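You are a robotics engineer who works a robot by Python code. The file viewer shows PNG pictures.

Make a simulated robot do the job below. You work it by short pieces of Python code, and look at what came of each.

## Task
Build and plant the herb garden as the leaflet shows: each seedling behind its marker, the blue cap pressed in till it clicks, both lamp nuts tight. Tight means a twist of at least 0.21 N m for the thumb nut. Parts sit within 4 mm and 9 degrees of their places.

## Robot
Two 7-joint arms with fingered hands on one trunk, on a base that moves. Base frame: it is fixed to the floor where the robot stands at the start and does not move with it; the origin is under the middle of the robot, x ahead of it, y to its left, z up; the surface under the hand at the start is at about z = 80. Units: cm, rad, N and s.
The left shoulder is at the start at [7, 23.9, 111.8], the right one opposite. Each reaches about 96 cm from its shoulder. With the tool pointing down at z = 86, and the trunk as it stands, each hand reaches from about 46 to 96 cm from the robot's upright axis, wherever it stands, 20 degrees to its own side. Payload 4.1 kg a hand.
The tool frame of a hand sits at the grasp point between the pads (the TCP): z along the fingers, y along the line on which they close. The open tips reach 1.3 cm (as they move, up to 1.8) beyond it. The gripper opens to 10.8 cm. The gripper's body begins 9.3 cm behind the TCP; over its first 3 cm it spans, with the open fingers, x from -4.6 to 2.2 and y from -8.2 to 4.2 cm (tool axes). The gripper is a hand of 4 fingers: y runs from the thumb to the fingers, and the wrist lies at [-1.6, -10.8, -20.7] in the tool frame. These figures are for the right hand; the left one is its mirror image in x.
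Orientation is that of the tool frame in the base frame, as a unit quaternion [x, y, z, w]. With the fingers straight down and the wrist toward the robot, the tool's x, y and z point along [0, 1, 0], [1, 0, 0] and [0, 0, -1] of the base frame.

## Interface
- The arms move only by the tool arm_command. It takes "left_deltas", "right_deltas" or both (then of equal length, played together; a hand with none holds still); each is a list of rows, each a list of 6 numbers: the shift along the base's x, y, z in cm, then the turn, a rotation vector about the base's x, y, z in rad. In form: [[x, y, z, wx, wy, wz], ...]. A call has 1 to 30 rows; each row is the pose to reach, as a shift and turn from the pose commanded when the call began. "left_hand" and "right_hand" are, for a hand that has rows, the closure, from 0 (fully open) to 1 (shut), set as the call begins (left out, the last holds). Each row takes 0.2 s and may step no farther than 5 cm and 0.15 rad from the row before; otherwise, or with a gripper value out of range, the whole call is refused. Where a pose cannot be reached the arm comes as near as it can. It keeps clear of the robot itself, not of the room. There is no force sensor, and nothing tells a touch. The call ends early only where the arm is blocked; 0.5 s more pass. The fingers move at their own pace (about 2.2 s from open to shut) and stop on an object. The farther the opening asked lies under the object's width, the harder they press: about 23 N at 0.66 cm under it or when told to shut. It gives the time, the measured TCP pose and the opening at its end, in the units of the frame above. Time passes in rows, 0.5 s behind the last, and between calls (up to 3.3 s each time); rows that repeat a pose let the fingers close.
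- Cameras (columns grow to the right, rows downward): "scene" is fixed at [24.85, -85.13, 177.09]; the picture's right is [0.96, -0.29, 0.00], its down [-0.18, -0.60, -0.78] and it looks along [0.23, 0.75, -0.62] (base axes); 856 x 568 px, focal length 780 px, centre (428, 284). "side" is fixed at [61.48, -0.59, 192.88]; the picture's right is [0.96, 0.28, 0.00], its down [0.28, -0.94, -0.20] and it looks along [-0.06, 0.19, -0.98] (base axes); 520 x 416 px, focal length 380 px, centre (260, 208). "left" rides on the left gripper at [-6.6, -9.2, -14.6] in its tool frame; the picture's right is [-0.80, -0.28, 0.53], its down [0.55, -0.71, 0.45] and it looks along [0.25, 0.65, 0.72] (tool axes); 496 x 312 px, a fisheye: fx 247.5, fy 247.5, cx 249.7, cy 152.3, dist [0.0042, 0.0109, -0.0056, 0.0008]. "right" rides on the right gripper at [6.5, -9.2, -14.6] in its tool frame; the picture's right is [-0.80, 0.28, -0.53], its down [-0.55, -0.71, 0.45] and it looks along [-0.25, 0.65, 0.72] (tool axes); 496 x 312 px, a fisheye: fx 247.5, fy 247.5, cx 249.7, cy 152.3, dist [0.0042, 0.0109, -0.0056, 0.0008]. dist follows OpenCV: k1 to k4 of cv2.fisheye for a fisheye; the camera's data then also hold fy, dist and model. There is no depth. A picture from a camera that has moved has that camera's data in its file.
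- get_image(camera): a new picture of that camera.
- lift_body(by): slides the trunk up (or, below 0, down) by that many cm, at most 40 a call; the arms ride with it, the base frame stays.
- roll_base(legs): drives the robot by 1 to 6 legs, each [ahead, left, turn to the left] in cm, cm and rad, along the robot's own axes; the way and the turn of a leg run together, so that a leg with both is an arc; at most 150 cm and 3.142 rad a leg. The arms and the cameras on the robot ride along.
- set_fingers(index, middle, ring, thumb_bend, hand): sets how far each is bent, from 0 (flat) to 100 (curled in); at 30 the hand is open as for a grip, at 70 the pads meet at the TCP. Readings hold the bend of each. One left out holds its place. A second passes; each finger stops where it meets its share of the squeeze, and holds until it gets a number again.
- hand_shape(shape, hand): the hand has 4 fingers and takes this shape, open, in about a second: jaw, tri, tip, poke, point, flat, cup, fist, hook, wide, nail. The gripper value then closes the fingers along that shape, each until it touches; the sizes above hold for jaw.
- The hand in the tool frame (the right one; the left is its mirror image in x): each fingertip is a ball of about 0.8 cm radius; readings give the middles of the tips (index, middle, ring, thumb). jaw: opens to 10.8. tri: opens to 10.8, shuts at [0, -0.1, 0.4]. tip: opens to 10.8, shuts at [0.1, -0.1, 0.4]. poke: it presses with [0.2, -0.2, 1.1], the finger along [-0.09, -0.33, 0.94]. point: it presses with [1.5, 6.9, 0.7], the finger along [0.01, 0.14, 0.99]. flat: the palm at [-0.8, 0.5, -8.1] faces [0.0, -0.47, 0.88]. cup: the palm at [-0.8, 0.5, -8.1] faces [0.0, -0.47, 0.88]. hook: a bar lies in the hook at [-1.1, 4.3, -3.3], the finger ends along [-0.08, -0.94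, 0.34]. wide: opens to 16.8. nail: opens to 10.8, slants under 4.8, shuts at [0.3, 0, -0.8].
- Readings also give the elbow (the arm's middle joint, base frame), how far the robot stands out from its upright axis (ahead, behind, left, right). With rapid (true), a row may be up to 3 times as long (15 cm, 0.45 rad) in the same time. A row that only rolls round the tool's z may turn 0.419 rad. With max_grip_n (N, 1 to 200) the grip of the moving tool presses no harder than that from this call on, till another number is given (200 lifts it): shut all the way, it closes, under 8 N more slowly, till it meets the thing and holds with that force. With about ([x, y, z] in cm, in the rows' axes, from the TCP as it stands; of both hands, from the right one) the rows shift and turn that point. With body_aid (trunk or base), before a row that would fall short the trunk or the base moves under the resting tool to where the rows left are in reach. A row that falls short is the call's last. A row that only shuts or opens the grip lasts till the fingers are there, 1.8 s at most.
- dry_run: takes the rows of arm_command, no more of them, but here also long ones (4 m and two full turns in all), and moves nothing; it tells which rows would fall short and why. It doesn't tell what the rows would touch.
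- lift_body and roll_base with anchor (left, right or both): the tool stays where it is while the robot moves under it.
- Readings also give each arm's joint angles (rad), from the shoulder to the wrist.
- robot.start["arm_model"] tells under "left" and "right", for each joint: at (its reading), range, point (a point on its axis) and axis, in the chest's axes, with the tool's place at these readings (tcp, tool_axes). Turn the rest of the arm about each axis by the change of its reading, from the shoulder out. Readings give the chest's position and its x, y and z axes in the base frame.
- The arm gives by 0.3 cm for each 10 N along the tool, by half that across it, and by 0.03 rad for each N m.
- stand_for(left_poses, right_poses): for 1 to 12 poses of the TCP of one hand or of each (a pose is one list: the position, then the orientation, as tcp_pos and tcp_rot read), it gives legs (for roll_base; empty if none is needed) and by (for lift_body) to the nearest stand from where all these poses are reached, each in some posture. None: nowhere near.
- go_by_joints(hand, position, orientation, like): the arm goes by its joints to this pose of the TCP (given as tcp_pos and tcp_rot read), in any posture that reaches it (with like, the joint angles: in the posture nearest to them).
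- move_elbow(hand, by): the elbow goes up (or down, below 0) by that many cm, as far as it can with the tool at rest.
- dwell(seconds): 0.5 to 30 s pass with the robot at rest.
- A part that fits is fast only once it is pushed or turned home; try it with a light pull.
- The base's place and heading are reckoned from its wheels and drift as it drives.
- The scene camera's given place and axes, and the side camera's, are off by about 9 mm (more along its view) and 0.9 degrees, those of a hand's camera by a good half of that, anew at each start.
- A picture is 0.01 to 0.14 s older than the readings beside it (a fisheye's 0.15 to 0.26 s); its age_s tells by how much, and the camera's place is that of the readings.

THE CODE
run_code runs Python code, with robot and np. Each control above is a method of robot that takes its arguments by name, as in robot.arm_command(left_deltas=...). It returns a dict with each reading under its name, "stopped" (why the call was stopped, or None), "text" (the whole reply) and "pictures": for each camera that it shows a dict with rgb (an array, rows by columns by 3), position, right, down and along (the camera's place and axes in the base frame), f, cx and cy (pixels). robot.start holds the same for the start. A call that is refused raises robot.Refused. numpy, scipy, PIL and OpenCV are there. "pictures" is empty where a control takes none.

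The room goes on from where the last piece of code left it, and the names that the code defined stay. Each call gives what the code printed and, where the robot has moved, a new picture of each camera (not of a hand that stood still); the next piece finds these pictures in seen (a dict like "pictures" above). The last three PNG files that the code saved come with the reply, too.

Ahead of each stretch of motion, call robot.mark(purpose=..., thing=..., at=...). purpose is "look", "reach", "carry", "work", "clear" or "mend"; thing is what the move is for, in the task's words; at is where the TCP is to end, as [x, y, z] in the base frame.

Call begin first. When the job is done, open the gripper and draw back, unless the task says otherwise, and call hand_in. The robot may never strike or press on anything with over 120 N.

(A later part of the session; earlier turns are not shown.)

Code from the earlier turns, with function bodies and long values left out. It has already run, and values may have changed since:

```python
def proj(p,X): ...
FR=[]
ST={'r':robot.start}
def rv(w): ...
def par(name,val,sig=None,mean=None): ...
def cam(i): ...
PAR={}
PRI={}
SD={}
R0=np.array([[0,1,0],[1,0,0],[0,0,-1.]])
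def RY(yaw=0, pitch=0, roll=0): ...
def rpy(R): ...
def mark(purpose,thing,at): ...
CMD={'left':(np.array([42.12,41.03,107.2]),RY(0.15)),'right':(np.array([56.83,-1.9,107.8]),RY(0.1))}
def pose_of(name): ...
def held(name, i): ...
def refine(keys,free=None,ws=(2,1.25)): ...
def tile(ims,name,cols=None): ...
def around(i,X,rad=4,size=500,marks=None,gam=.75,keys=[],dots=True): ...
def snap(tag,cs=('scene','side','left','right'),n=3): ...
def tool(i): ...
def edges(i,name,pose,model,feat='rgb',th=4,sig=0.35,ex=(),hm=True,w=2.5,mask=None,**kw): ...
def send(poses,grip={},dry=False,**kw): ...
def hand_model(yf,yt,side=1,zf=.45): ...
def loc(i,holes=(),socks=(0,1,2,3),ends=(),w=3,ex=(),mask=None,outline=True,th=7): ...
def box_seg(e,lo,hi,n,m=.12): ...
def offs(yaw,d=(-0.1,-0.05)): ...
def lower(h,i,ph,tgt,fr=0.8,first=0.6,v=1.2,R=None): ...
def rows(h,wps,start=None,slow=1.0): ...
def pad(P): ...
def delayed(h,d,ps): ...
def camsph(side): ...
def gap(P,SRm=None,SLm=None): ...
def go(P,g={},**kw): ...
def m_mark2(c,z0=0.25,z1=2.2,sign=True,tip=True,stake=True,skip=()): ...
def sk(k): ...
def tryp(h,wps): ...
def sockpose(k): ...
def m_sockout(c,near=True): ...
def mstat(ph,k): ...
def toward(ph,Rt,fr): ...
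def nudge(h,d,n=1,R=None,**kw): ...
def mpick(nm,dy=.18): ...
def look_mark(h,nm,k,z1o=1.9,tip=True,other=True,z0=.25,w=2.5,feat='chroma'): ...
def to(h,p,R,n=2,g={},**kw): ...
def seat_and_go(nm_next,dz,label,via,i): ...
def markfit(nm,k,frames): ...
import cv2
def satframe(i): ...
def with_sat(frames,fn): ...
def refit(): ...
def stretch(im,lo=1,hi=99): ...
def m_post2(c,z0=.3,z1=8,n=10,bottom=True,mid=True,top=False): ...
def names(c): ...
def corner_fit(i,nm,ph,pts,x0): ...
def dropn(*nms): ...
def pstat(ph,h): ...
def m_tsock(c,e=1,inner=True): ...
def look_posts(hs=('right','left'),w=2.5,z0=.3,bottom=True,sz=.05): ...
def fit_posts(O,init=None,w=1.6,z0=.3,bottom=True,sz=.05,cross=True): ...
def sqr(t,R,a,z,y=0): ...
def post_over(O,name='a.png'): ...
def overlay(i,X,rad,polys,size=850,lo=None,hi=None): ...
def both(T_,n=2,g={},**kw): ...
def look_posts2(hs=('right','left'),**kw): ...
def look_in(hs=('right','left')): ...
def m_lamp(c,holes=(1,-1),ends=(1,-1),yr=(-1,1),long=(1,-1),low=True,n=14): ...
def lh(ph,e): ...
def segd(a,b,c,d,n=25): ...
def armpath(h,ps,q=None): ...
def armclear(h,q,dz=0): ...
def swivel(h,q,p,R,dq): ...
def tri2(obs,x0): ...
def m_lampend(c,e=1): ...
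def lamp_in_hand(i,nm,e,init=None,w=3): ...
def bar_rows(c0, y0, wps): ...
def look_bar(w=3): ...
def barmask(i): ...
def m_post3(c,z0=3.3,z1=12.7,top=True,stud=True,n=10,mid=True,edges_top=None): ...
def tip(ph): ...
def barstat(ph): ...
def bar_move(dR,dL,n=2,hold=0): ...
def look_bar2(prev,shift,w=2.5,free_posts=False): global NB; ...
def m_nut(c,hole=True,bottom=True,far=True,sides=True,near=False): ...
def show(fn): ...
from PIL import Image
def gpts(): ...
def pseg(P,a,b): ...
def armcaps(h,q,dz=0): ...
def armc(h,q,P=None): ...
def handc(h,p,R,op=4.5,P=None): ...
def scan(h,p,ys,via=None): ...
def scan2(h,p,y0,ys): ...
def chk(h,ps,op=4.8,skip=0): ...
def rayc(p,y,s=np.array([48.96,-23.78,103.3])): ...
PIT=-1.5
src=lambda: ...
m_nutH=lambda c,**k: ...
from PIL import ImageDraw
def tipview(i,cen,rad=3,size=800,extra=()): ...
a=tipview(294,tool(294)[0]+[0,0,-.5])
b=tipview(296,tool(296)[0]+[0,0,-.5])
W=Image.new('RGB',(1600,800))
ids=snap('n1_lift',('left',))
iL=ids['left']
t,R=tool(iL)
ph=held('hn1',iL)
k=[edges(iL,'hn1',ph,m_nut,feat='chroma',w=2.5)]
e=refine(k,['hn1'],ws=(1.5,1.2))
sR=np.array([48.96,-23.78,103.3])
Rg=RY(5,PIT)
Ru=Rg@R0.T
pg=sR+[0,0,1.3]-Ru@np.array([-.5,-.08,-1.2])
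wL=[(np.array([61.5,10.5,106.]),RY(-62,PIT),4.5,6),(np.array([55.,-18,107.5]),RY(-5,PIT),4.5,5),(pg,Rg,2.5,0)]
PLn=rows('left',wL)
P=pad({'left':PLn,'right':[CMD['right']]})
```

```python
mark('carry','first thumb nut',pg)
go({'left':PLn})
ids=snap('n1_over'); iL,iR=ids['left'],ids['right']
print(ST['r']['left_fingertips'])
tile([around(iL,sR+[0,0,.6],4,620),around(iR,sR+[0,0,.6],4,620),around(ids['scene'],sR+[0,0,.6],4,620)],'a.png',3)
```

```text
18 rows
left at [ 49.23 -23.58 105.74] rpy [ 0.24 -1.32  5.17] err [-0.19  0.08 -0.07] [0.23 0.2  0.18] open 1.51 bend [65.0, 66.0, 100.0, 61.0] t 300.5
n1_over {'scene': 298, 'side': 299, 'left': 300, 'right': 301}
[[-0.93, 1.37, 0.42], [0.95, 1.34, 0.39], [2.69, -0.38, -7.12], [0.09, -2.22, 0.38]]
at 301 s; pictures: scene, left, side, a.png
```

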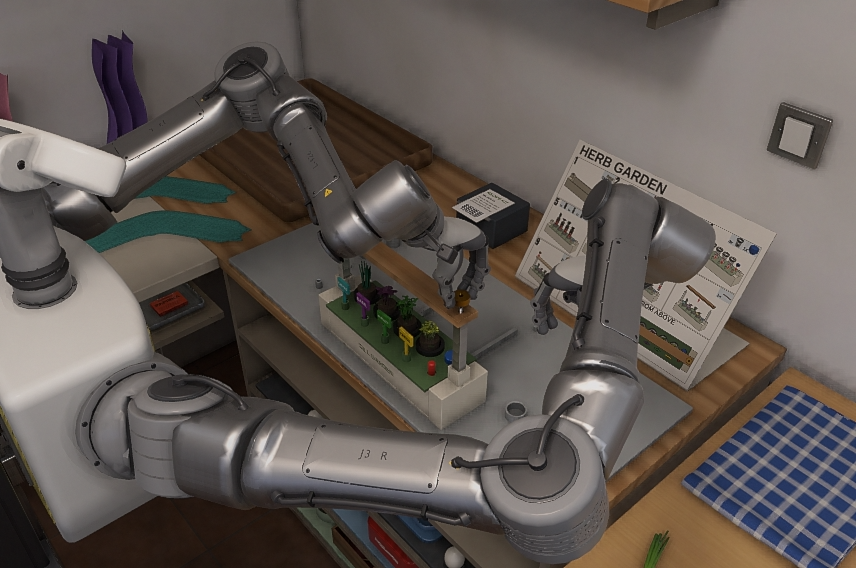

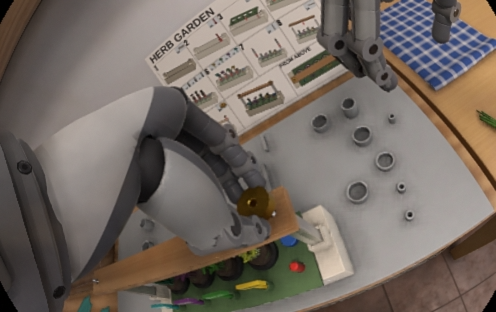

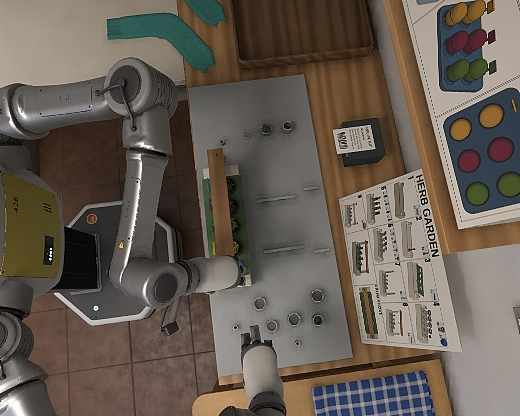

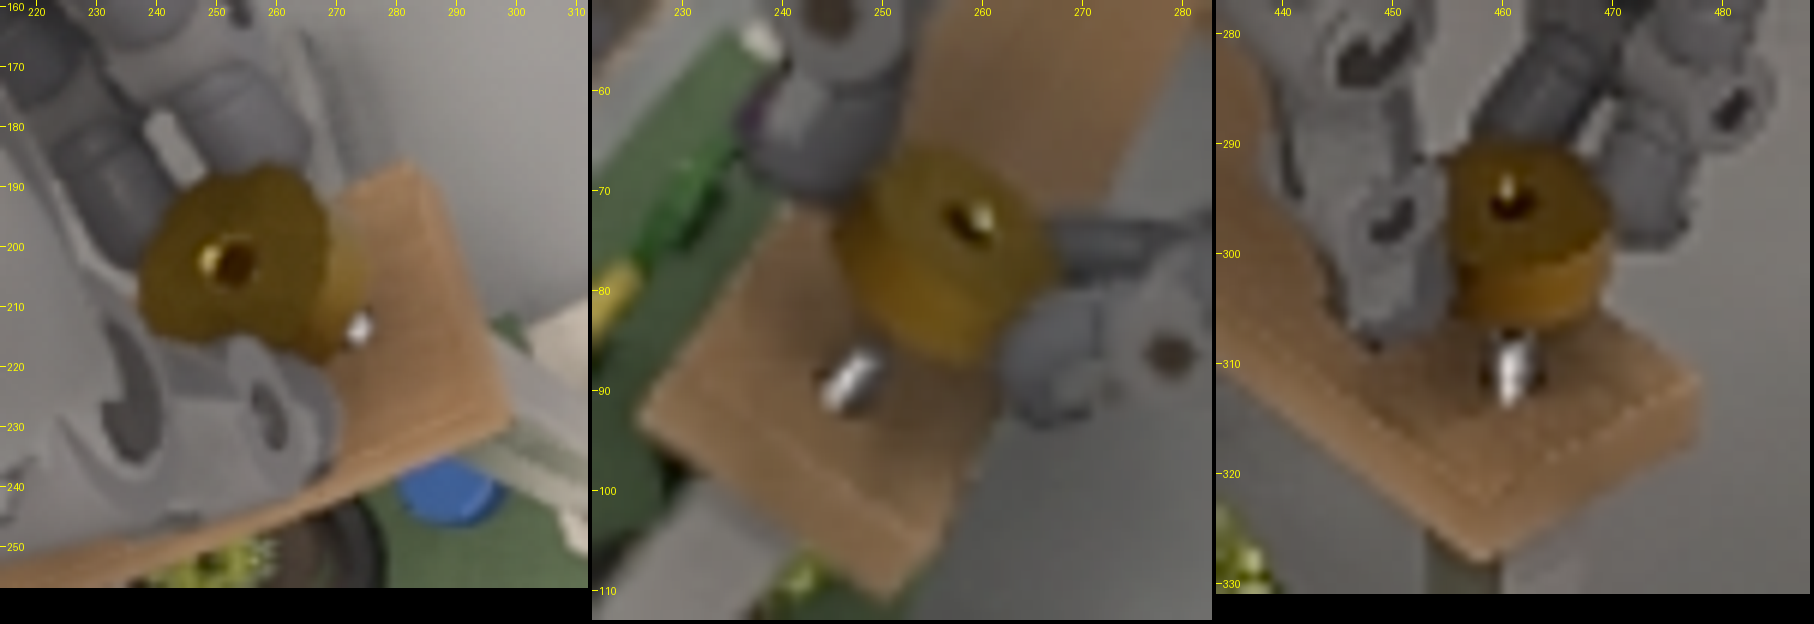

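```python
def diskmask(i,X,rad):
    c=cam(i); uv=proj(c,np.asarray(X,float)); r=rad*c['f']/np.linalg.norm(X-c['position']); H,W=FR[i]['rgb'].shape[:2]
    yy,xx=np.mgrid[:H,:W]; return (((xx-uv[0])**2+(yy-uv[1])**2)<r*r).astype('u1')
def handsil(i,h,j,grow=.4):
    # silhouette in frame i of hand h (pose from its own frame j)
    t,R=tool(j); tp=np.array(FR[j]['tips']); S=hand_model(tp[:2,1].mean(),tp[3,1],1 if h=='right' else -1); S=np.vstack([S,camsph(1 if h=='right' else -1)])
    c=cam(i); m=np.zeros(FR[i]['rgb'].shape[:2],'u1'); X=t+S[:,:3]@R.T
    for x,r in zip(X,S[:,3]):
        d=np.linalg.norm(x-c['position']); uv=proj(c,x)
        if np.all(np.abs(uv)<3000): cv2.circle(m,(int(round(uv[0])),int(round(uv[1]))),int(round((r+grow)*c['f']/d)),1,-1)
    return m
def erode_vis(i): return None
dropn('barG')
par('barG',PAR['barF'].copy(),[.2,.2,.15,.02,.01,.01]); BG=pose_of('barG')
kb=[]
# frames with no hand on the bar
kb.append(edges(290,'barG',BG,m_lamp,w=2.5,sig=.5,holes=()))
kb.append(edges(291,'barG',BG,m_lamp,w=2.5,sig=.3,holes=(),low=False))
kb.append(edges(293,'barG',BG,m_lamp,w=3,th=3,holes=(),ends=(-1,)))
kb.append(edges(iR,'barG',BG,m_lamp,w=3,th=3,holes=(),ends=(-1,),mask=handsil(iR,'left',iL)|diskmask(iR,sR+[0,0,1.7],1.9)))
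kb.append(edges(iL,'barG',BG,m_lamp,w=3,th=3,holes=(),ends=(-1,),mask=diskmask(iL,sR+[0,0,1.7],1.75)))
kl=[]
for i in (293,iR): kl+=loc(i,socks=(),ends=(-1,),mask=barmask(i))
kl+=loc(iL,socks=(),ends=(-1,),mask=barmask(iL))
e=refine(kb+kl,['barG','f293','f%d'%iR,'f%d'%iL],ws=(2,1.5,1.2)); print(e,PAR['barG'][:3],np.degrees(PAR['barG'][3:]),SD['barG'][:3],'holes',lh(BG,-1),lh(BG,1))
for i in(293,iR,iL): print(i,tool(i)[0],PAR['f%d'%i][:3])
tile([around(iL,sR,6,620,keys=[kb[4]]),around(iR,sR,6,620,keys=[kb[3]]),around(290,sR,6,620,keys=[kb[0]])],'a.png',3)
```

```text
loc 293 right rms 1.27 tool [ 52.94 -40.36 106.66] corr [-0.    0.15  0.06] sd [0.03 0.05 0.05]
loc 301 right rms 1.44 tool [ 52.99 -40.37 106.55] corr [0.07 0.18 0.  ] sd [0.03 0.06 0.05]
loc 300 left rms 3.02 tool [ 49.27 -23.54 105.86] corr [0.03 0.02 0.08] sd [0.03 0.02 0.05]
0.9543442532393848 [ 49.11  -8.21 102.52] [-0.1   0.14 -0.57] [0.01 0.02 0.02] holes [ 48.95 -23.82 102.55] [ 49.26   7.41 102.49]
293 [ 52.94 -40.38 106.72] [0.01 0.13 0.12]
301 [ 53.   -40.39 106.62] [0.08 0.16 0.07]
300 [ 49.27 -23.58 105.76] [ 0.04 -0.01 -0.01]
at 301 s; pictures: a.png
```

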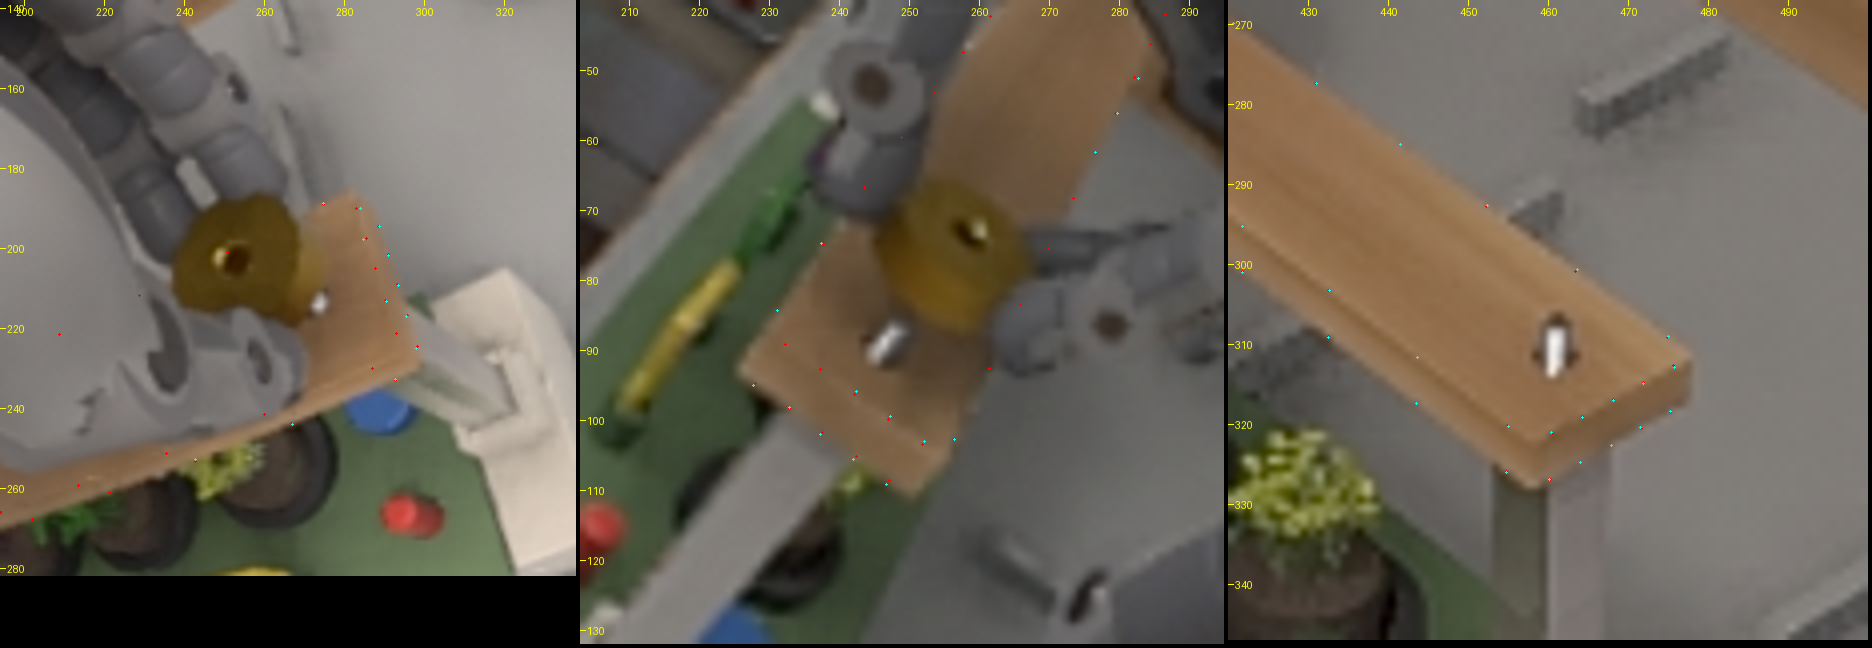

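```python
iS=ids['scene']
def axview(i,ph_,hole,cen,rad=2.6,size=600,gam=.6):
    c=cam(i); uv=proj(c,cen); d=np.linalg.norm(cen-c['position']); s=rad*c['f']/d
    x0,y0=uv[0]-s,uv[1]-s; k=size/(2*s)
    im=Image.fromarray(np.uint8(255*(FR[i]['rgb']/255.)**gam)).transform((size,size),Image.AFFINE,(1/k,0,x0+.5,0,1/k,y0+.5),Image.BICUBIC)
    dr=ImageDraw.Draw(im); a=np.linspace(0,2*np.pi,36,endpoint=False); C=np.c_[np.cos(a),np.sin(a),0*a]
    def pts(X,col):
        for p in np.atleast_2d((proj(c,X)-[x0,y0])*k): dr.ellipse([p[0]-1,p[1]-1,p[0]+1,p[1]+1],fill=col)
    if ph_ is not None:
        t,R=ph_(); r,H,rh=PAR['ndim']
        pts(t+(C*r+[0,0,H])@R.T,(255,0,0)); pts(t+(C*r)@R.T,(255,0,255)); pts(t+(C[::3]*rh+[0,0,H])@R.T,(255,0,0)); pts(t,(255,0,255))
    if hole is not None:
        pts(hole+C[::3]*.32,(0,255,255)); pts(hole+C[::3]*.29+[0,0,.75],(0,255,0))
    return im
def sheet(ims,name='a.png',cols=3):
    w,h=ims[0].size; W=Image.new('RGB',(w*min(cols,len(ims)),h*((len(ims)+cols-1)//cols)))
    for j,im in enumerate(ims): W.paste(im,(j%cols*w,j//cols*h))
    W.save(name)
dropn('hn1')
PRI['hn1']=(PAR['hn1'].copy(),np.array([.3,.3,.3,.12,.12,.001]))
ph=held('hn1',iL)
kn=[edges(iL,'hn1',ph,m_nut,feat='rgb',w=2,th=3,near=True),edges(iR,'hn1',ph,m_nut,feat='rgb',w=2.5,th=3,near=True,hole=False),edges(iS,'hn1',ph,m_nut,feat='rgb',w=2,th=3,near=True,hole=False,sig=.4)]
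e=refine(kn,['hn1'],ws=(1.5,1.2,1.0)); print(e,PAR['hn1'][:3],SD['hn1'][:3],np.degrees(SD['hn1'][3:5]),'world',ph()[0],'tilt',np.degrees(ph()[1][:2,2]),'minus hole',ph()[0]-lh(BG,-1))
hole=lh(BG,-1)
sheet([axview(i,ph,hole,hole+[0,0,1.6]) for i in(iL,iR,iS)])
```

```text
1.1866218995206823 [-0.6 -0.2 -1. ] [0.02 0.02 0.02] [0.66 0.88] world [ 48.71 -23.82 104.75] tilt [ 2.77 -2.66] minus hole [-0.24 -0.    2.2 ]
at 301 s; pictures: a.png
```

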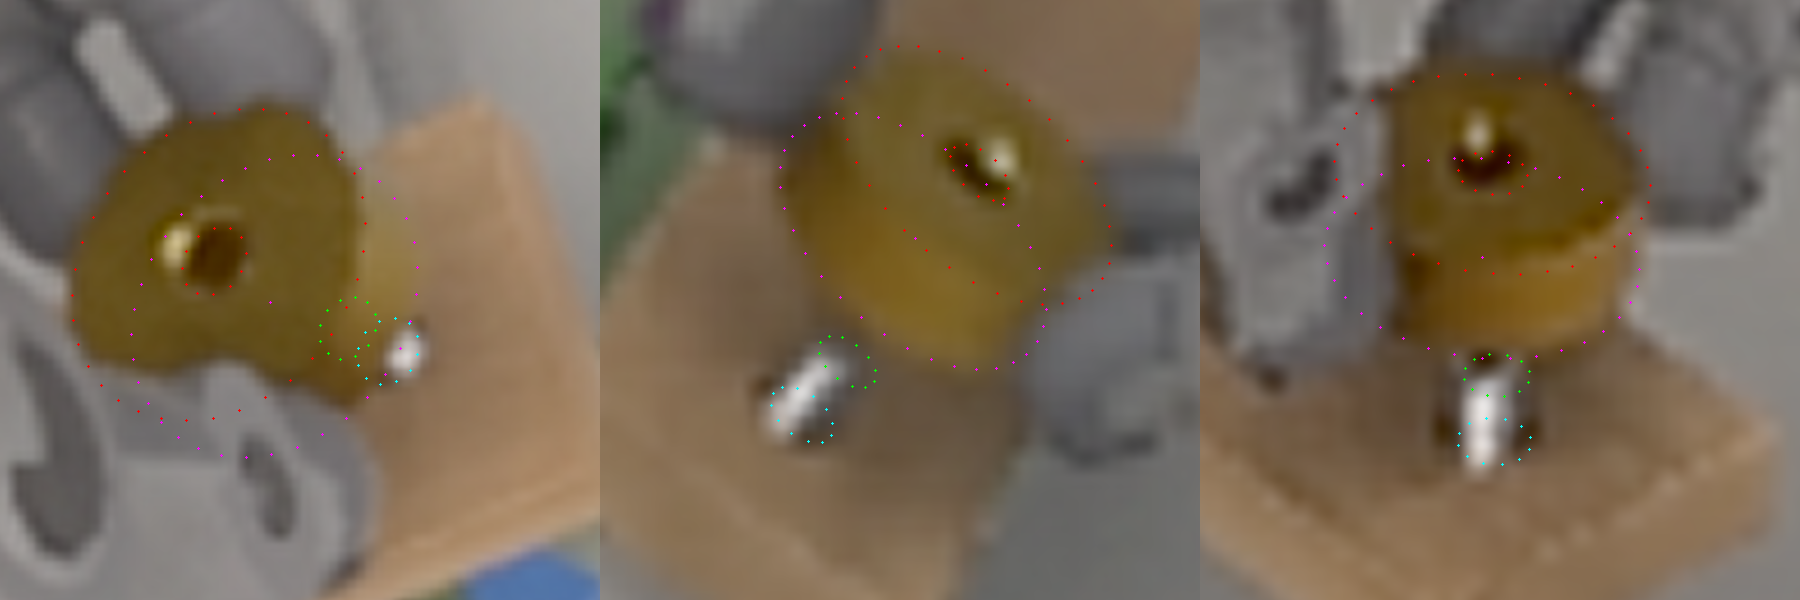

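```python
def shift_held(h,ph_,d,tilt=(0,0)):
    # new command: move the held part's origin by d and remove 'tilt' (deg, lean of its axis toward n,u)
    p,R=CMD[h]; o=ph_()[0]-tool(ph_.i)[0] if hasattr(ph_,'i') else None
    return o
tl=np.radians([1.5,-2.4]); Q=rv(np.cross([tl[0],tl[1],1.],[0,0,1.]))
p,R=CMD['left']; o=ph()[0]-tool(iL)[0]
pn=p+o+np.array([.13,-.05,-1.1])-Q@o; Rn=Q@R
print(pn,rpy(Rn))
mark('carry','first thumb nut',pn)
to('left',pn,Rn,3)
ids=snap('n1_close',('scene','left','right')); iL,iR,iS=ids['left'],ids['right'],ids['scene']
PAR['f%d'%iR]=PAR['f301'].copy() if tool(iR) else None
kb=[edges(iR,'barG',BG,m_lamp,w=2,th=3,holes=(),ends=(-1,),mask=handsil(iR,'left',iL)|diskmask(iR,sR+[0,0,.8],1.9)),edges(iL,'barG',BG,m_lamp,w=2.5,th=3,holes=(),ends=(-1,),mask=diskmask(iL,sR+[0,0,.8],1.75))]
kl=loc(iL,socks=(),ends=(-1,),mask=barmask(iL))+loc(iR,socks=(),ends=(-1,),mask=barmask(iR))
e=refine(kb+kl,['f%d'%iR,'f%d'%iL],ws=(2,1.5,1.2)); print(e,tool(iL)[0],tool(iR)[0])
ph=held('hn1',iL)
kn=[edges(iL,'hn1',ph,m_nut,feat='rgb',w=2,th=3,near=True),edges(iR,'hn1',ph,m_nut,feat='rgb',w=2.5,th=3,near=True,hole=False),edges(iS,'hn1',ph,m_nut,feat='rgb',w=2,th=3,near=True,hole=False,sig=.4)]
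e=refine(kn,['hn1','f%d'%iL],ws=(1.5,1.2,1.0)); print(e,PAR['hn1'][:3],'world',ph()[0],'tilt',np.degrees(ph()[1][:2,2]),'minus hole',ph()[0]-hole)
sheet([axview(i,ph,hole,hole+[0,0,1.2]) for i in(iL,iR,iS)])
```

```text
[ 49.52 -23.67 104.72] [-2.52 -2.78  5.09]
left at [ 49.38 -23.6  104.63] rpy [-2.17 -2.87  5.23] err [-0.14  0.06 -0.09] [ 0.36 -0.05  0.15] open 1.53 bend [65.0, 66.0, 100.0, 61.0] t 301.6
n1_close {'scene': 302, 'left': 303, 'right': 304}
loc 303 left rms 1.67 tool [ 49.4  -23.56 104.75] corr [-0.03 -0.07  0.12] sd [0.03 0.02 0.05]
loc 304 right rms 1.10 tool [ 52.99 -40.37 106.58] corr [0.07 0.16 0.03] sd [0.04 0.06 0.05]
1.0841735827094146 [ 49.42 -23.58 104.74] [ 52.98 -40.37 106.59]
1.1498157693152413 [-0.6  -0.19 -1.02] world [ 48.91 -23.85 103.66] tilt [ 1.14 -0.06] minus hole [-0.04 -0.03  1.12]
at 302 s; pictures: scene, left, side, a.png
```

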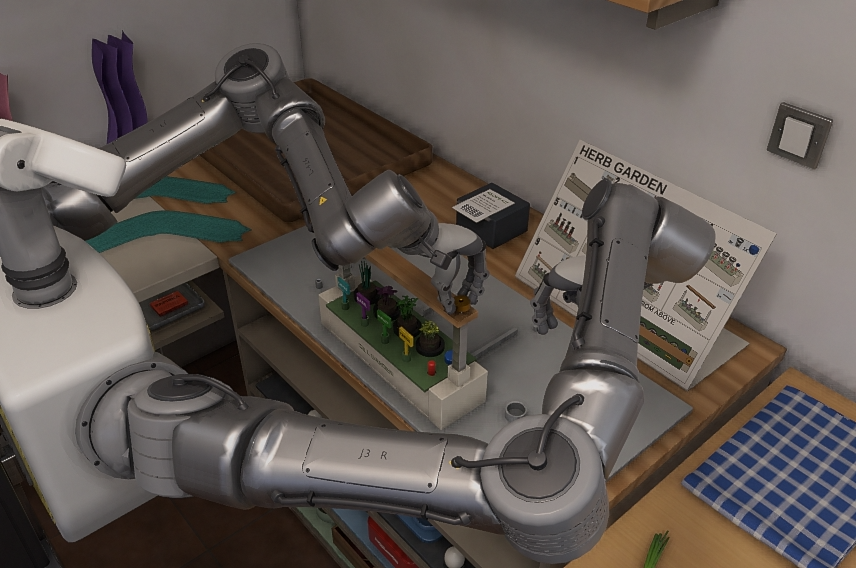

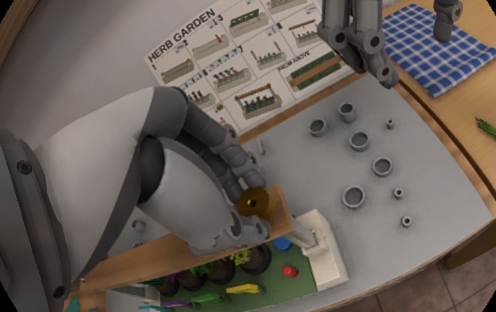

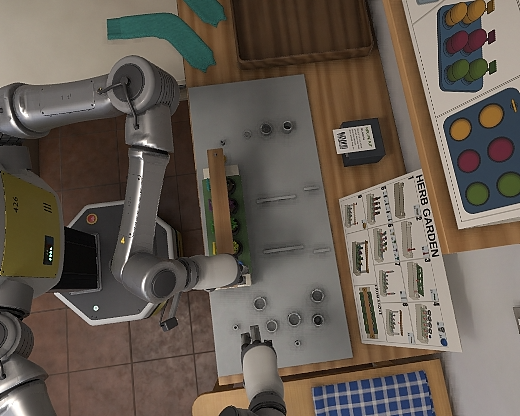

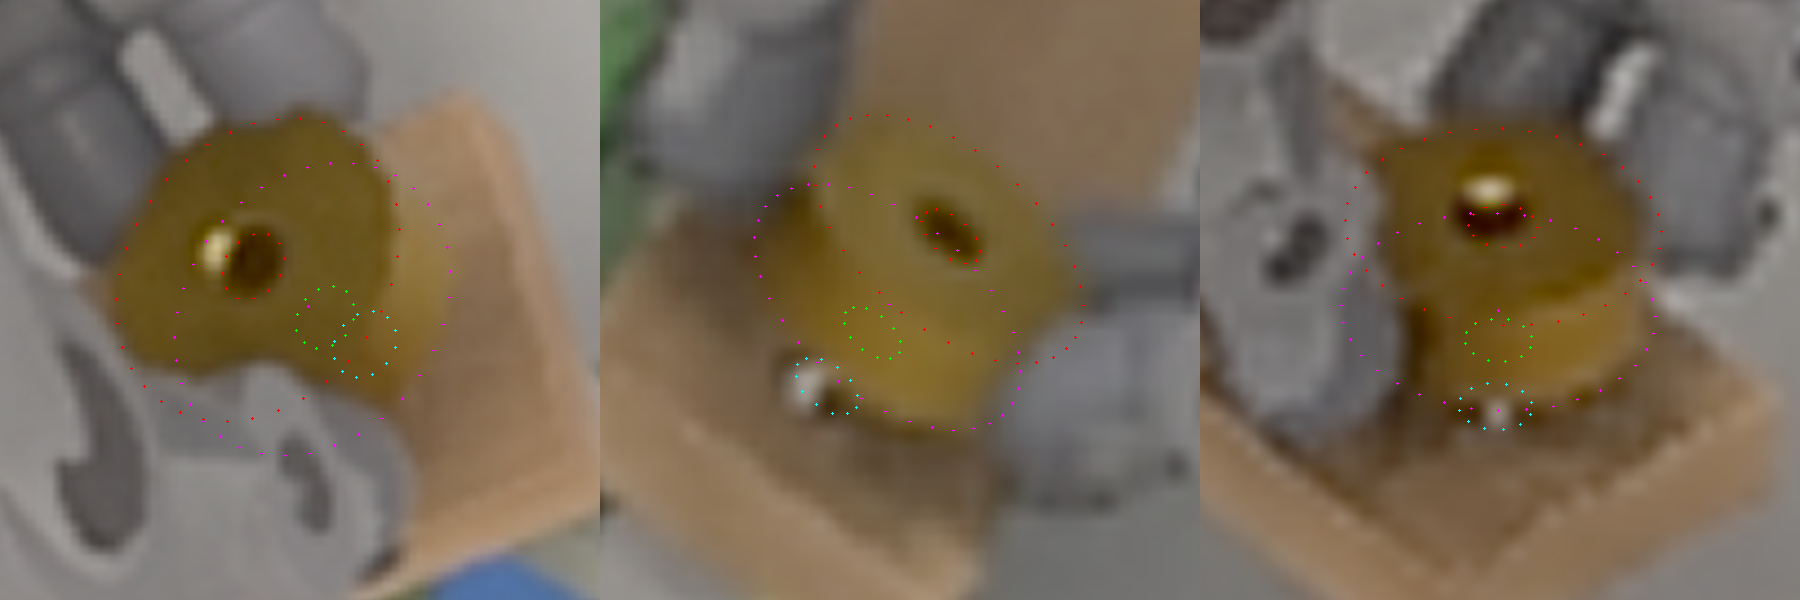

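```python
def nutlook(tag,hname,hole,h='left',fit=True,cams=('scene','left','right'),other=True):
    global iL,iR,iS,ph
    ids=snap(tag,cams); iL,iR,iS=ids.get('left'),ids.get('right'),ids.get('scene')
    return ids
mark('carry','first thumb nut',CMD['left'][0]+[0,0,-.65])
nudge('left',[-.01,0,-.65],4)
print(ST['r']['left_fingertips'])
nutlook('n1_on','hn1',hole)
def fit_n1():
    global ph
    tool(iR); tool(iL)
    kb=[edges(iR,'barG',BG,m_lamp,w=2,th=3,holes=(),ends=(-1,),mask=handsil(iR,'left',iL)|diskmask(iR,sR+[0,0,.3],1.9)),edges(iL,'barG',BG,m_lamp,w=2.5,th=3,holes=(),ends=(-1,),mask=diskmask(iL,sR+[0,0,.3],1.75))]
    kl=loc(iL,socks=(),ends=(-1,),mask=barmask(iL))+loc(iR,socks=(),ends=(-1,),mask=barmask(iR))
    e=refine(kb+kl,['f%d'%iR,'f%d'%iL],ws=(2,1.5,1.2)); print(e,tool(iL)[0],tool(iR)[0])
    dropn('hn1'); PRI['hn1']=(PAR['hn1'].copy(),np.array([.15,.15,.2,.08,.08,.001]))
    ph=held('hn1',iL)
    kn=[edges(iL,'hn1',ph,m_nut,feat='rgb',w=2,th=3,near=True),edges(iR,'hn1',ph,m_nut,feat='rgb',w=2.5,th=3,near=True,hole=False),edges(iS,'hn1',ph,m_nut,feat='rgb',w=2,th=3,near=True,hole=False,sig=.4)]
    e=refine(kn,['hn1'],ws=(1.5,1.2,1.0)); print(e,PAR['hn1'][:3],'world',ph()[0],'tilt',np.degrees(ph()[1][:2,2]),'minus hole',ph()[0]-hole)
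    sheet([axview(i,ph,hole,hole+[0,0,1.0]) for i in(iL,iR,iS)])
fit_n1()
```

```text
left at [ 49.47 -23.61 104.28] rpy [-2.33 -2.83  5.23] err [-0.04  0.05  0.21] [ 0.2  -0.03  0.15] open 1.58 bend [65.0, 67.0, 100.0, 61.0] t 302.9
[[-0.93, 1.37, 0.42], [0.92, 1.19, 0.44], [2.69, -0.38, -7.12], [0.2, -2.24, 0.41]]
n1_on {'scene': 305, 'left': 306, 'right': 307}
loc 306 left rms 1.45 tool [ 49.5  -23.55 104.33] corr [-0.03  0.02  0.05] sd [0.03 0.02 0.05]
loc 307 right rms 1.12 tool [ 52.9  -40.35 106.6 ] corr [0.   0.19 0.04] sd [0.04 0.06 0.05]
0.9653480872103715 [ 49.52 -23.55 104.31] [ 52.88 -40.36 106.62]
1.158340448615857 [-0.59 -0.22 -0.93] world [ 49.   -23.85 103.36] tilt [ 1.26 -0.82] minus hole [ 0.05 -0.03  0.81]
at 303 s; pictures: scene, left, side, a.png
```

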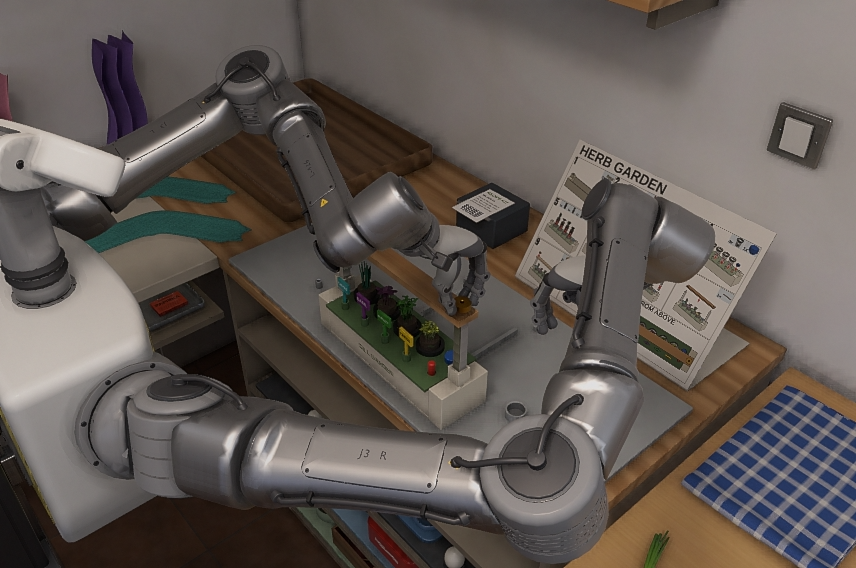

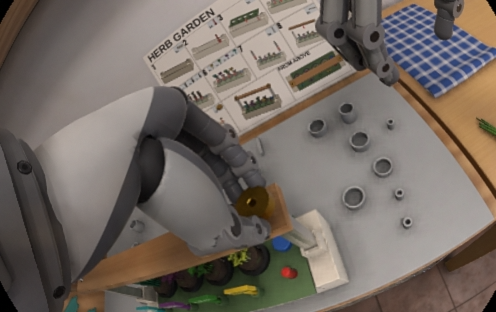

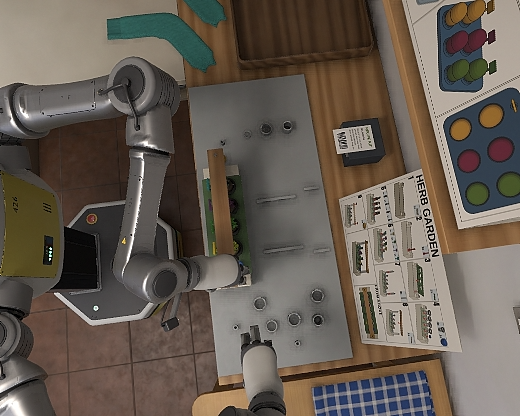

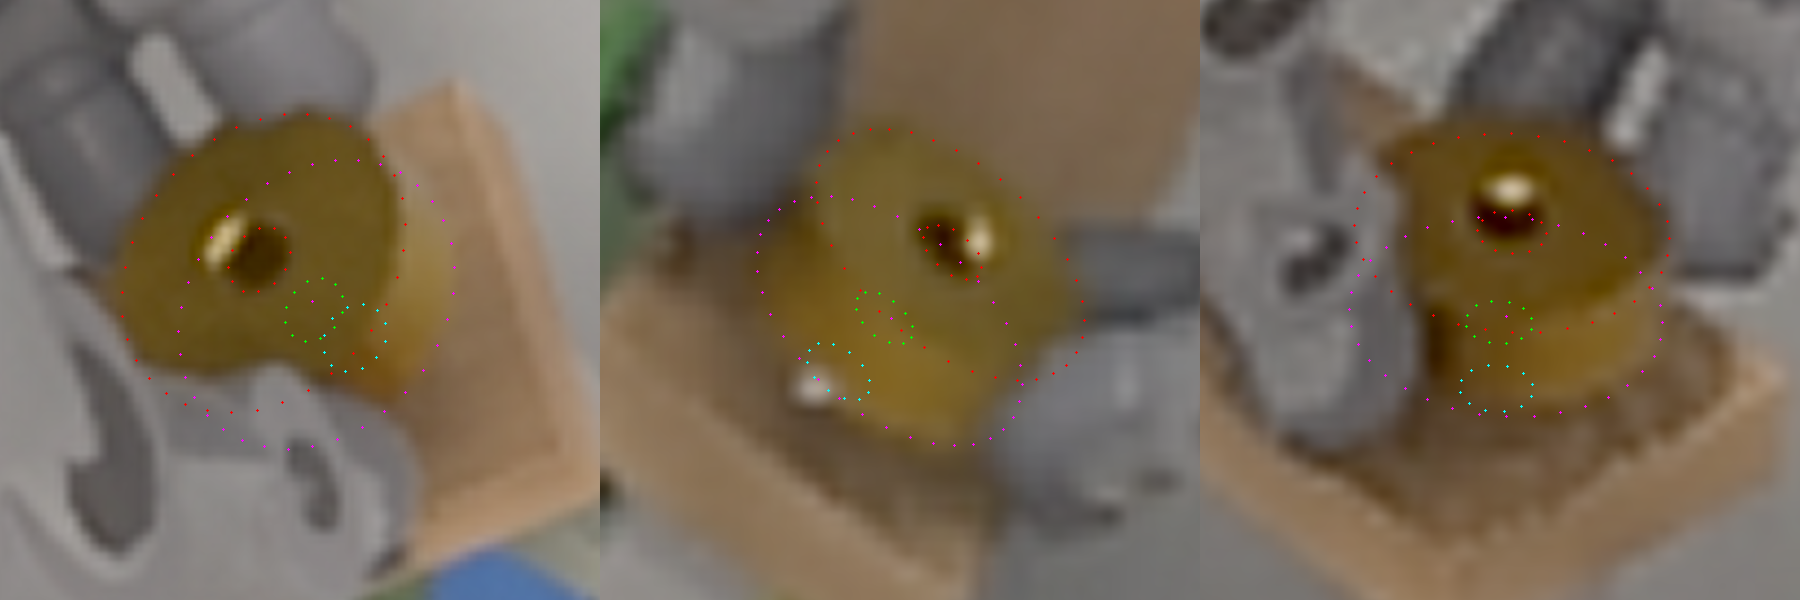

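```python
def rawview(i,uv,s,size=600,gam=.6,marks=()):
    x0,y0=uv[0]-s,uv[1]-s; k=size/(2*s)
    im=Image.fromarray(np.uint8(255*(FR[i]['rgb']/255.)**gam)).transform((size,size),Image.AFFINE,(1/k,0,x0+.5,0,1/k,y0+.5),Image.BICUBIC)
    dr=ImageDraw.Draw(im)
    for X,col in marks:
        for p in np.atleast_2d((proj(cam(i),X)-[x0,y0])*k): dr.ellipse([p[0]-1,p[1]-1,p[0]+1,p[1]+1],fill=col)
    return im
def barpts(e):
    t,R=BG(); L,W,T,D,r=PAR['ldim']; s=np.linspace(0,1,12)[:,None]; o=[]
    for z in (0,-T):
        for a,b in (((-W,e*L,z),(W,e*L,z)),((-W,e*L,z),(-W,e*(L-5),z)),((W,e*L,z),(W,e*(L-5),z))): o.append(np.array(a)+(np.array(b)-a)*s)
    return t+np.vstack(o)@R.T
a_=np.linspace(0,2*np.pi,16,endpoint=False); Cc=np.c_[np.cos(a_),np.sin(a_),0*a_]
mk=[(barpts(-1),(255,255,0)),(hole+Cc*.34,(0,255,255)),(hole+Cc*.29+[0,0,.8],(0,255,0)),(hole+np.linspace(0,2.2,12)[:,None]*[0,0,1],(255,0,0))]
sheet([rawview(i,(247,88),25,marks=mk) for i in(293,301,307)]+[rawview(i,(461,310),20,marks=mk) for i in(290,298,305)])
```

```text
at 303 s; pictures: a.png
```

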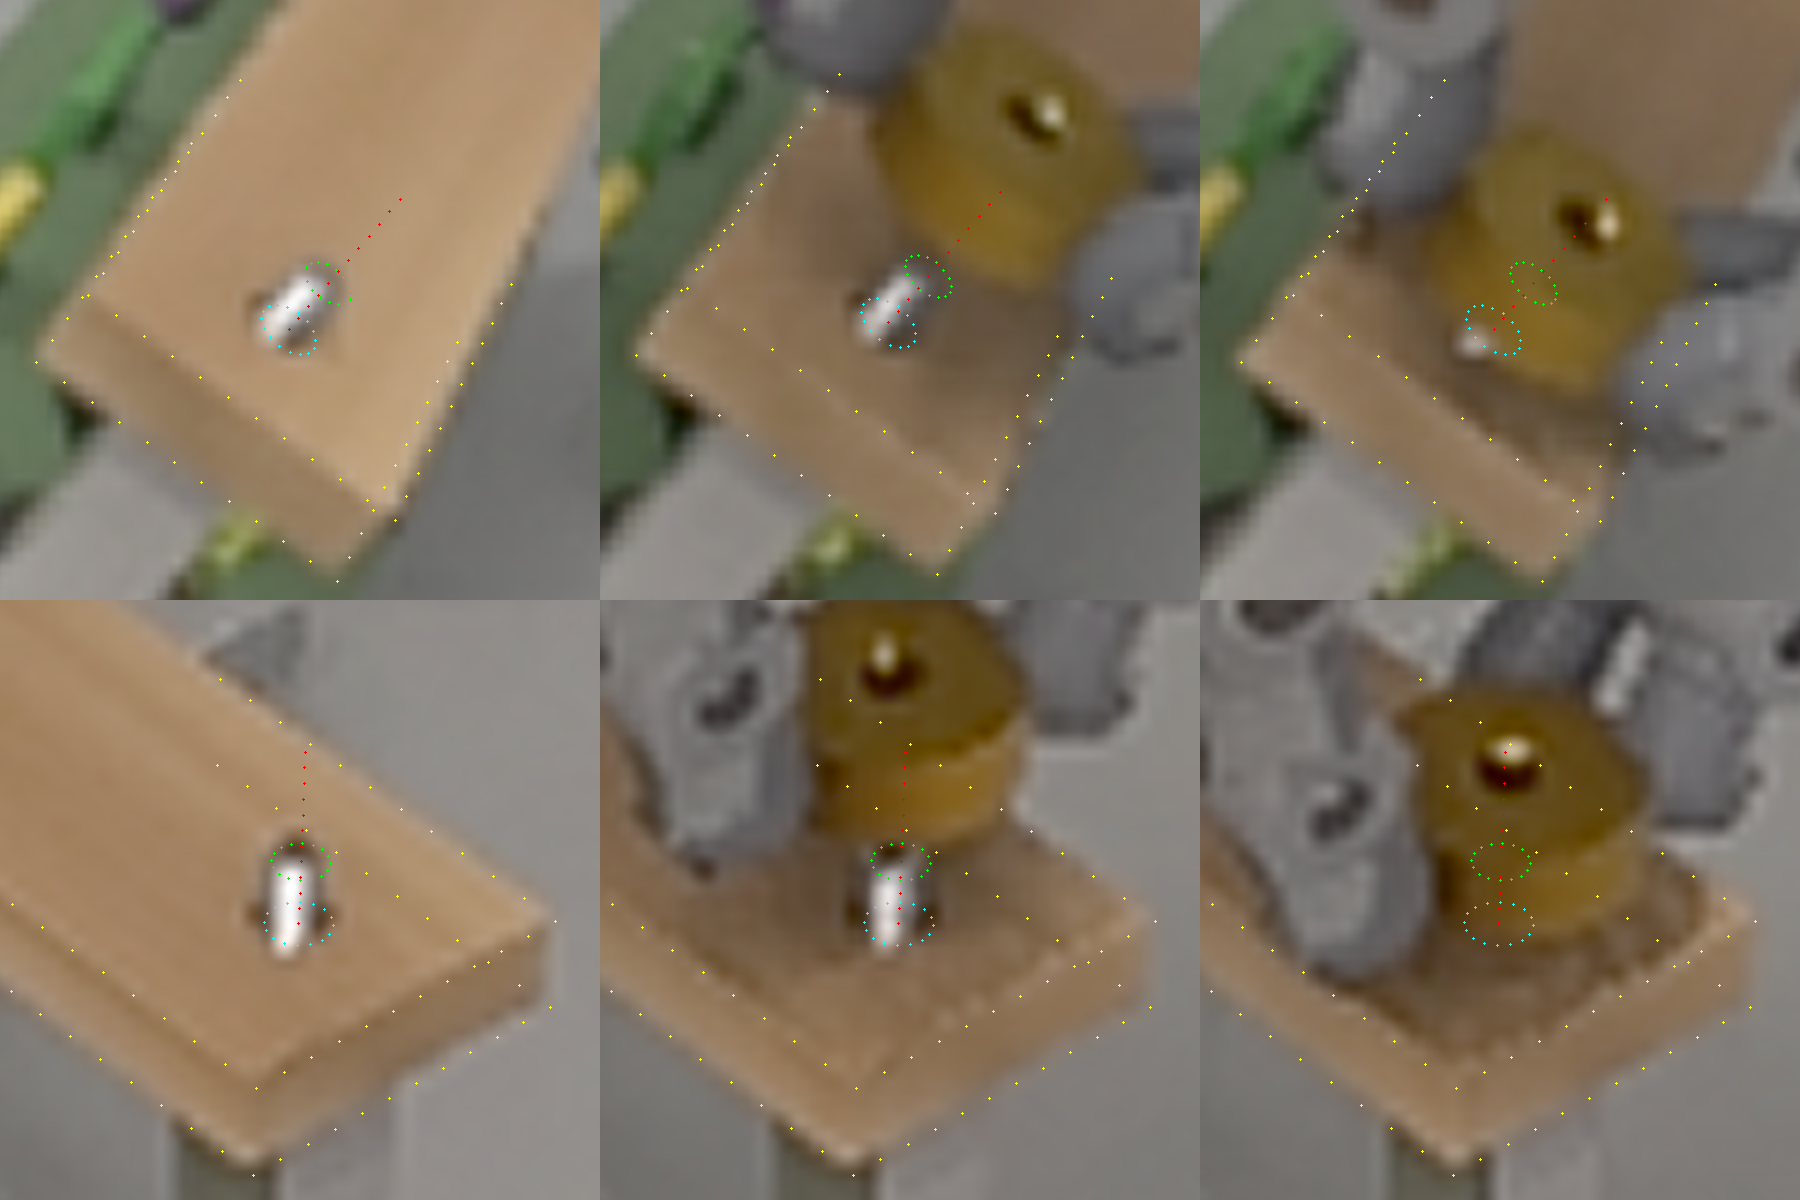

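```python
def arc_rows(h,cen,deg,dz=0,shift=(0,0),start=None,step=8.3,ease=True):
    p,R=CMD[h] if start is None else start; cen=np.array([cen[0],cen[1],p[2]])
    n=int(np.ceil(abs(deg)/step))+(1 if ease else 0)
    if ease and n>=3:
        v=np.ones(n); v[0]=v[-1]=.5; s=np.cumsum(v)/v.sum()
    else: s=np.arange(1,n+1)/n
    out=[]
    for a in s:
        Q=rv([0,0,np.radians(deg)*a]); out.append((cen+Q@(p-cen)+np.array([shift[0],shift[1],dz])*a,Q@R))
    return out
p,R=CMD['left']; oh=np.array([-.52,-.14,-.5]); cenL=p+(R@R0.T)@oh; print('centre (cmd frame)',cenL)
Pl=arc_rows('left',cenL,-70,shift=(-.05,0))
mark('work','first thumb nut',Pl[-1][0])
go({'left':Pl})
print(ST['r']['left_fingertips'])
nutlook('n1_t70','hn1',hole)
for i in (iL,iR): tool(i)
PAR['f%d'%iR]=PAR['f301'].copy()
sheet([rawview(iL,(255,203),35),rawview(iR,(247,88),25,marks=mk),rawview(iS,(461,310),20,marks=mk)])
```

```text
centre (cmd frame) [ 49.03 -23.87 103.55]
10 rows
left at [ 49.17 -24.29 104.25] rpy [ -2.31  -3.1  -64.76] err [-0.17 -0.04  0.18] [-0.2  -0.33  0.16] open 1.57 bend [65.0, 68.0, 100.0, 61.0] t 305.4
[[-1.05, 1.3, 0.45], [1.05, 1.08, 0.37], [2.69, -0.38, -7.12], [0.11, -2.12, 0.29]]
n1_t70 {'scene': 308, 'left': 309, 'right': 310}
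at 305 s; pictures: scene, left, side, a.png
```

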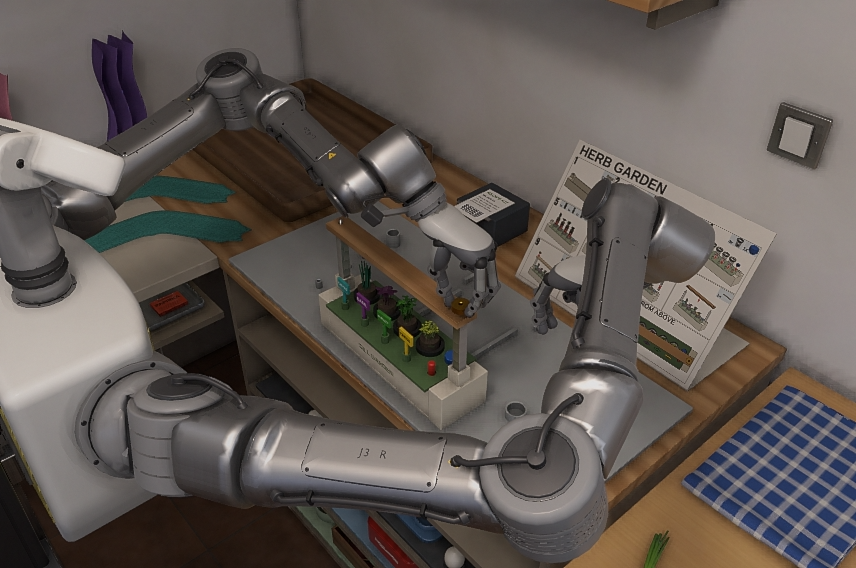

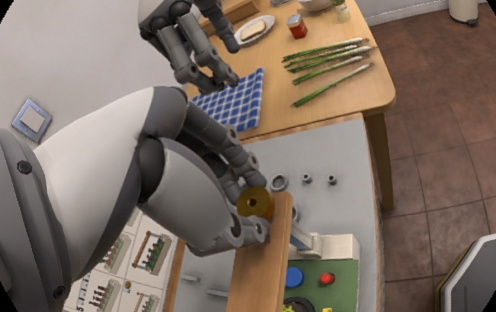

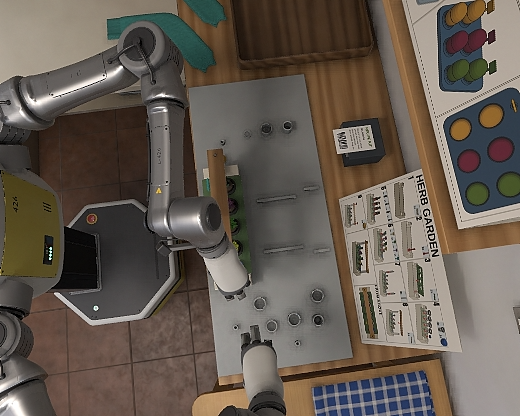

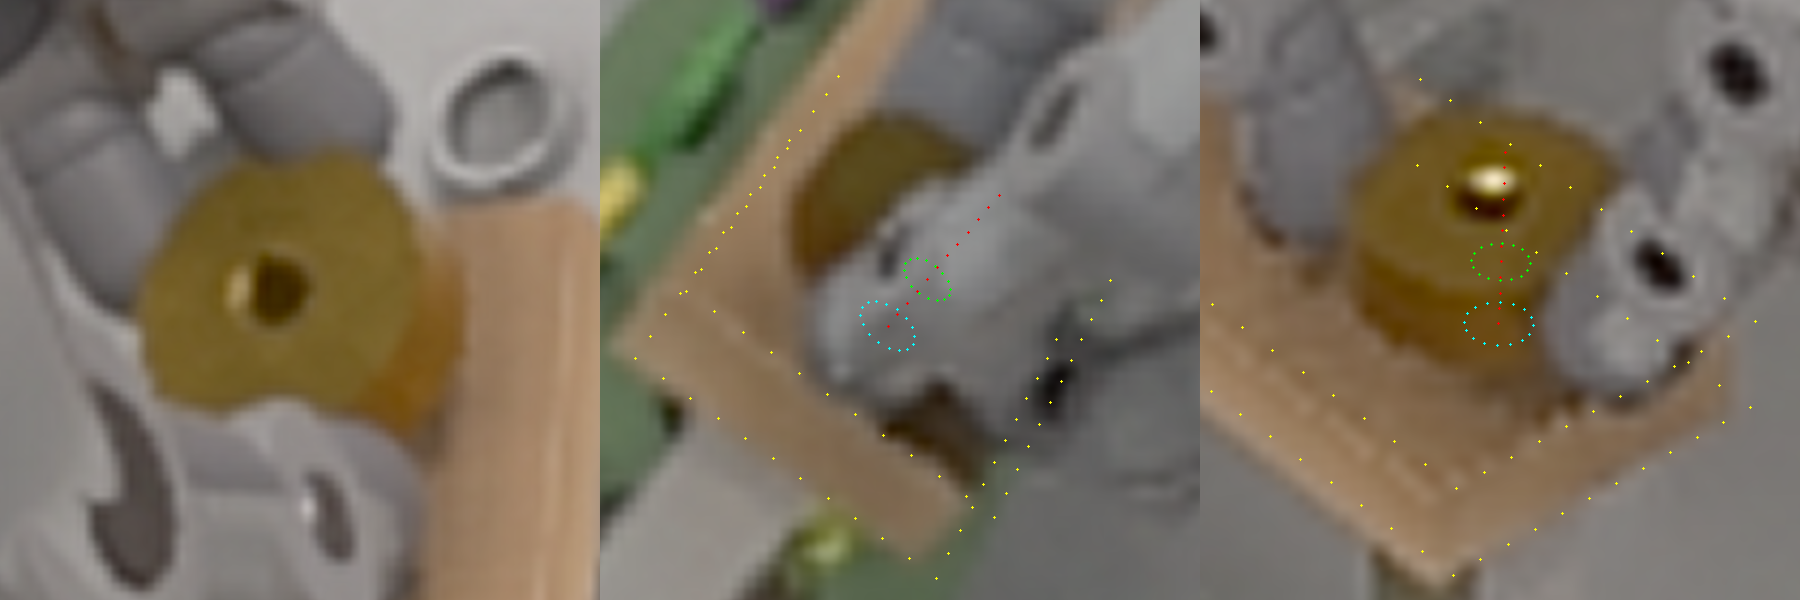

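```python
def fit_state(tag,e,nut0,frames,hands,own=None,show_=True,w=3):
    """bar pose and world nut pose from one snapshot. frames: dict cam->id ; hands: dict hand->id (for masks)"""
    bn,nn='bar'+tag,'nut'+tag; dropn(bn,nn)
    par(bn,PAR['barG'].copy(),[.15,.15,.03,.003,.015,.008]); B=pose_of(bn)
    par(nn,np.r_[nut0,0,0,0],[.3,.3,.4,.03,.03,.001]); Nn=pose_of(nn)
    kb=[]; kn=[]; kl=[]; fr=[]
    for c,i in frames.items():
        m=np.zeros(FR[i]['rgb'].shape[:2],'u1')
        for h,j in hands.items():
            if h!=c: m|=handsil(i,h,j,.15)
        if c in('left','right'):
            tool(i); fr.append('f%d'%i); kl+=loc(i,socks=(),ends=(e,),mask=barmask(i)|m)
        kb.append(edges(i,bn,B,m_lamp,w=w,th=3,holes=(),ends=(e,),sig=.35,mask=m|diskmask(i,np.array(nut0)+[0,0,.5],1.8),n=40))
        kn.append(edges(i,nn,Nn,m_nut,feat='rgb',w=w,th=3,near=True,hole=(c==own),sig=.35,mask=m))
    e1=refine(kb+kl,[bn]+fr,ws=(2,1.5,1.2)); e2=refine(kn,[nn],ws=(2,1.5,1.2))
    hl=lh(B,e); print('rms %.2f %.2f'%(e1,e2),'hole',hl,'hole-rest',hl-lh(BG,e),'nut',Nn()[0],'nut-hole',Nn()[0]-hl,'sd',SD[nn][:3])
    if show_: sheet([axview(i,Nn,hl,hl+[0,0,.8],rad=3.2) for i in frames.values()])
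    return B,Nn
B_,N_=fit_state('305',-1,[49.,-23.85,103.35],{'left':306,'scene':305,'right':307},{'left':306},own='left',show_=False)
B_,N_=fit_state('308',-1,[48.8,-23.85,103.2],{'left':iL,'scene':iS,'right':iR},{'left':iL},own='left')
t,R=tool(iL); print('tool',t,'in hand',(R@R0.T).T@(N_()[0]-t))
```

```text
loc 306 left rms 1.03 tool [ 49.53 -23.55 104.31] corr [0.01 0.03 0.04] sd [0.01 0.01 0.02]
loc 307 right rms 1.03 tool [ 52.88 -40.37 106.63] corr [-0.01  0.17  0.07] sd [0.03 0.06 0.04]
rms 1.09 1.13 hole [ 48.97 -23.84 102.6 ] hole-rest [ 0.02 -0.02  0.06] nut [ 48.98 -23.85 103.36] nut-hole [ 0.01 -0.01  0.76] sd [0.02 0.02 0.02]
loc 309 left rms 0.98 tool [ 49.14 -24.34 104.42] corr [-0.05 -0.07  0.19] sd [0.04 0.04 0.08]
loc 310 right rms 1.20 tool [ 52.94 -40.44 106.6 ] corr [0.03 0.07 0.03] sd [0.05 0.06 0.08]
rms 1.26 0.68 hole [ 48.77 -23.81 102.47] hole-rest [-0.18  0.   -0.07] nut [ 48.77 -23.89 103.27] nut-hole [-0.01 -0.07  0.8 ] sd [0.02 0.02 0.02]
tool [ 49.2  -24.22 104.31] in hand [-0.54 -0.2  -1.02]
at 305 s; pictures: a.png
```

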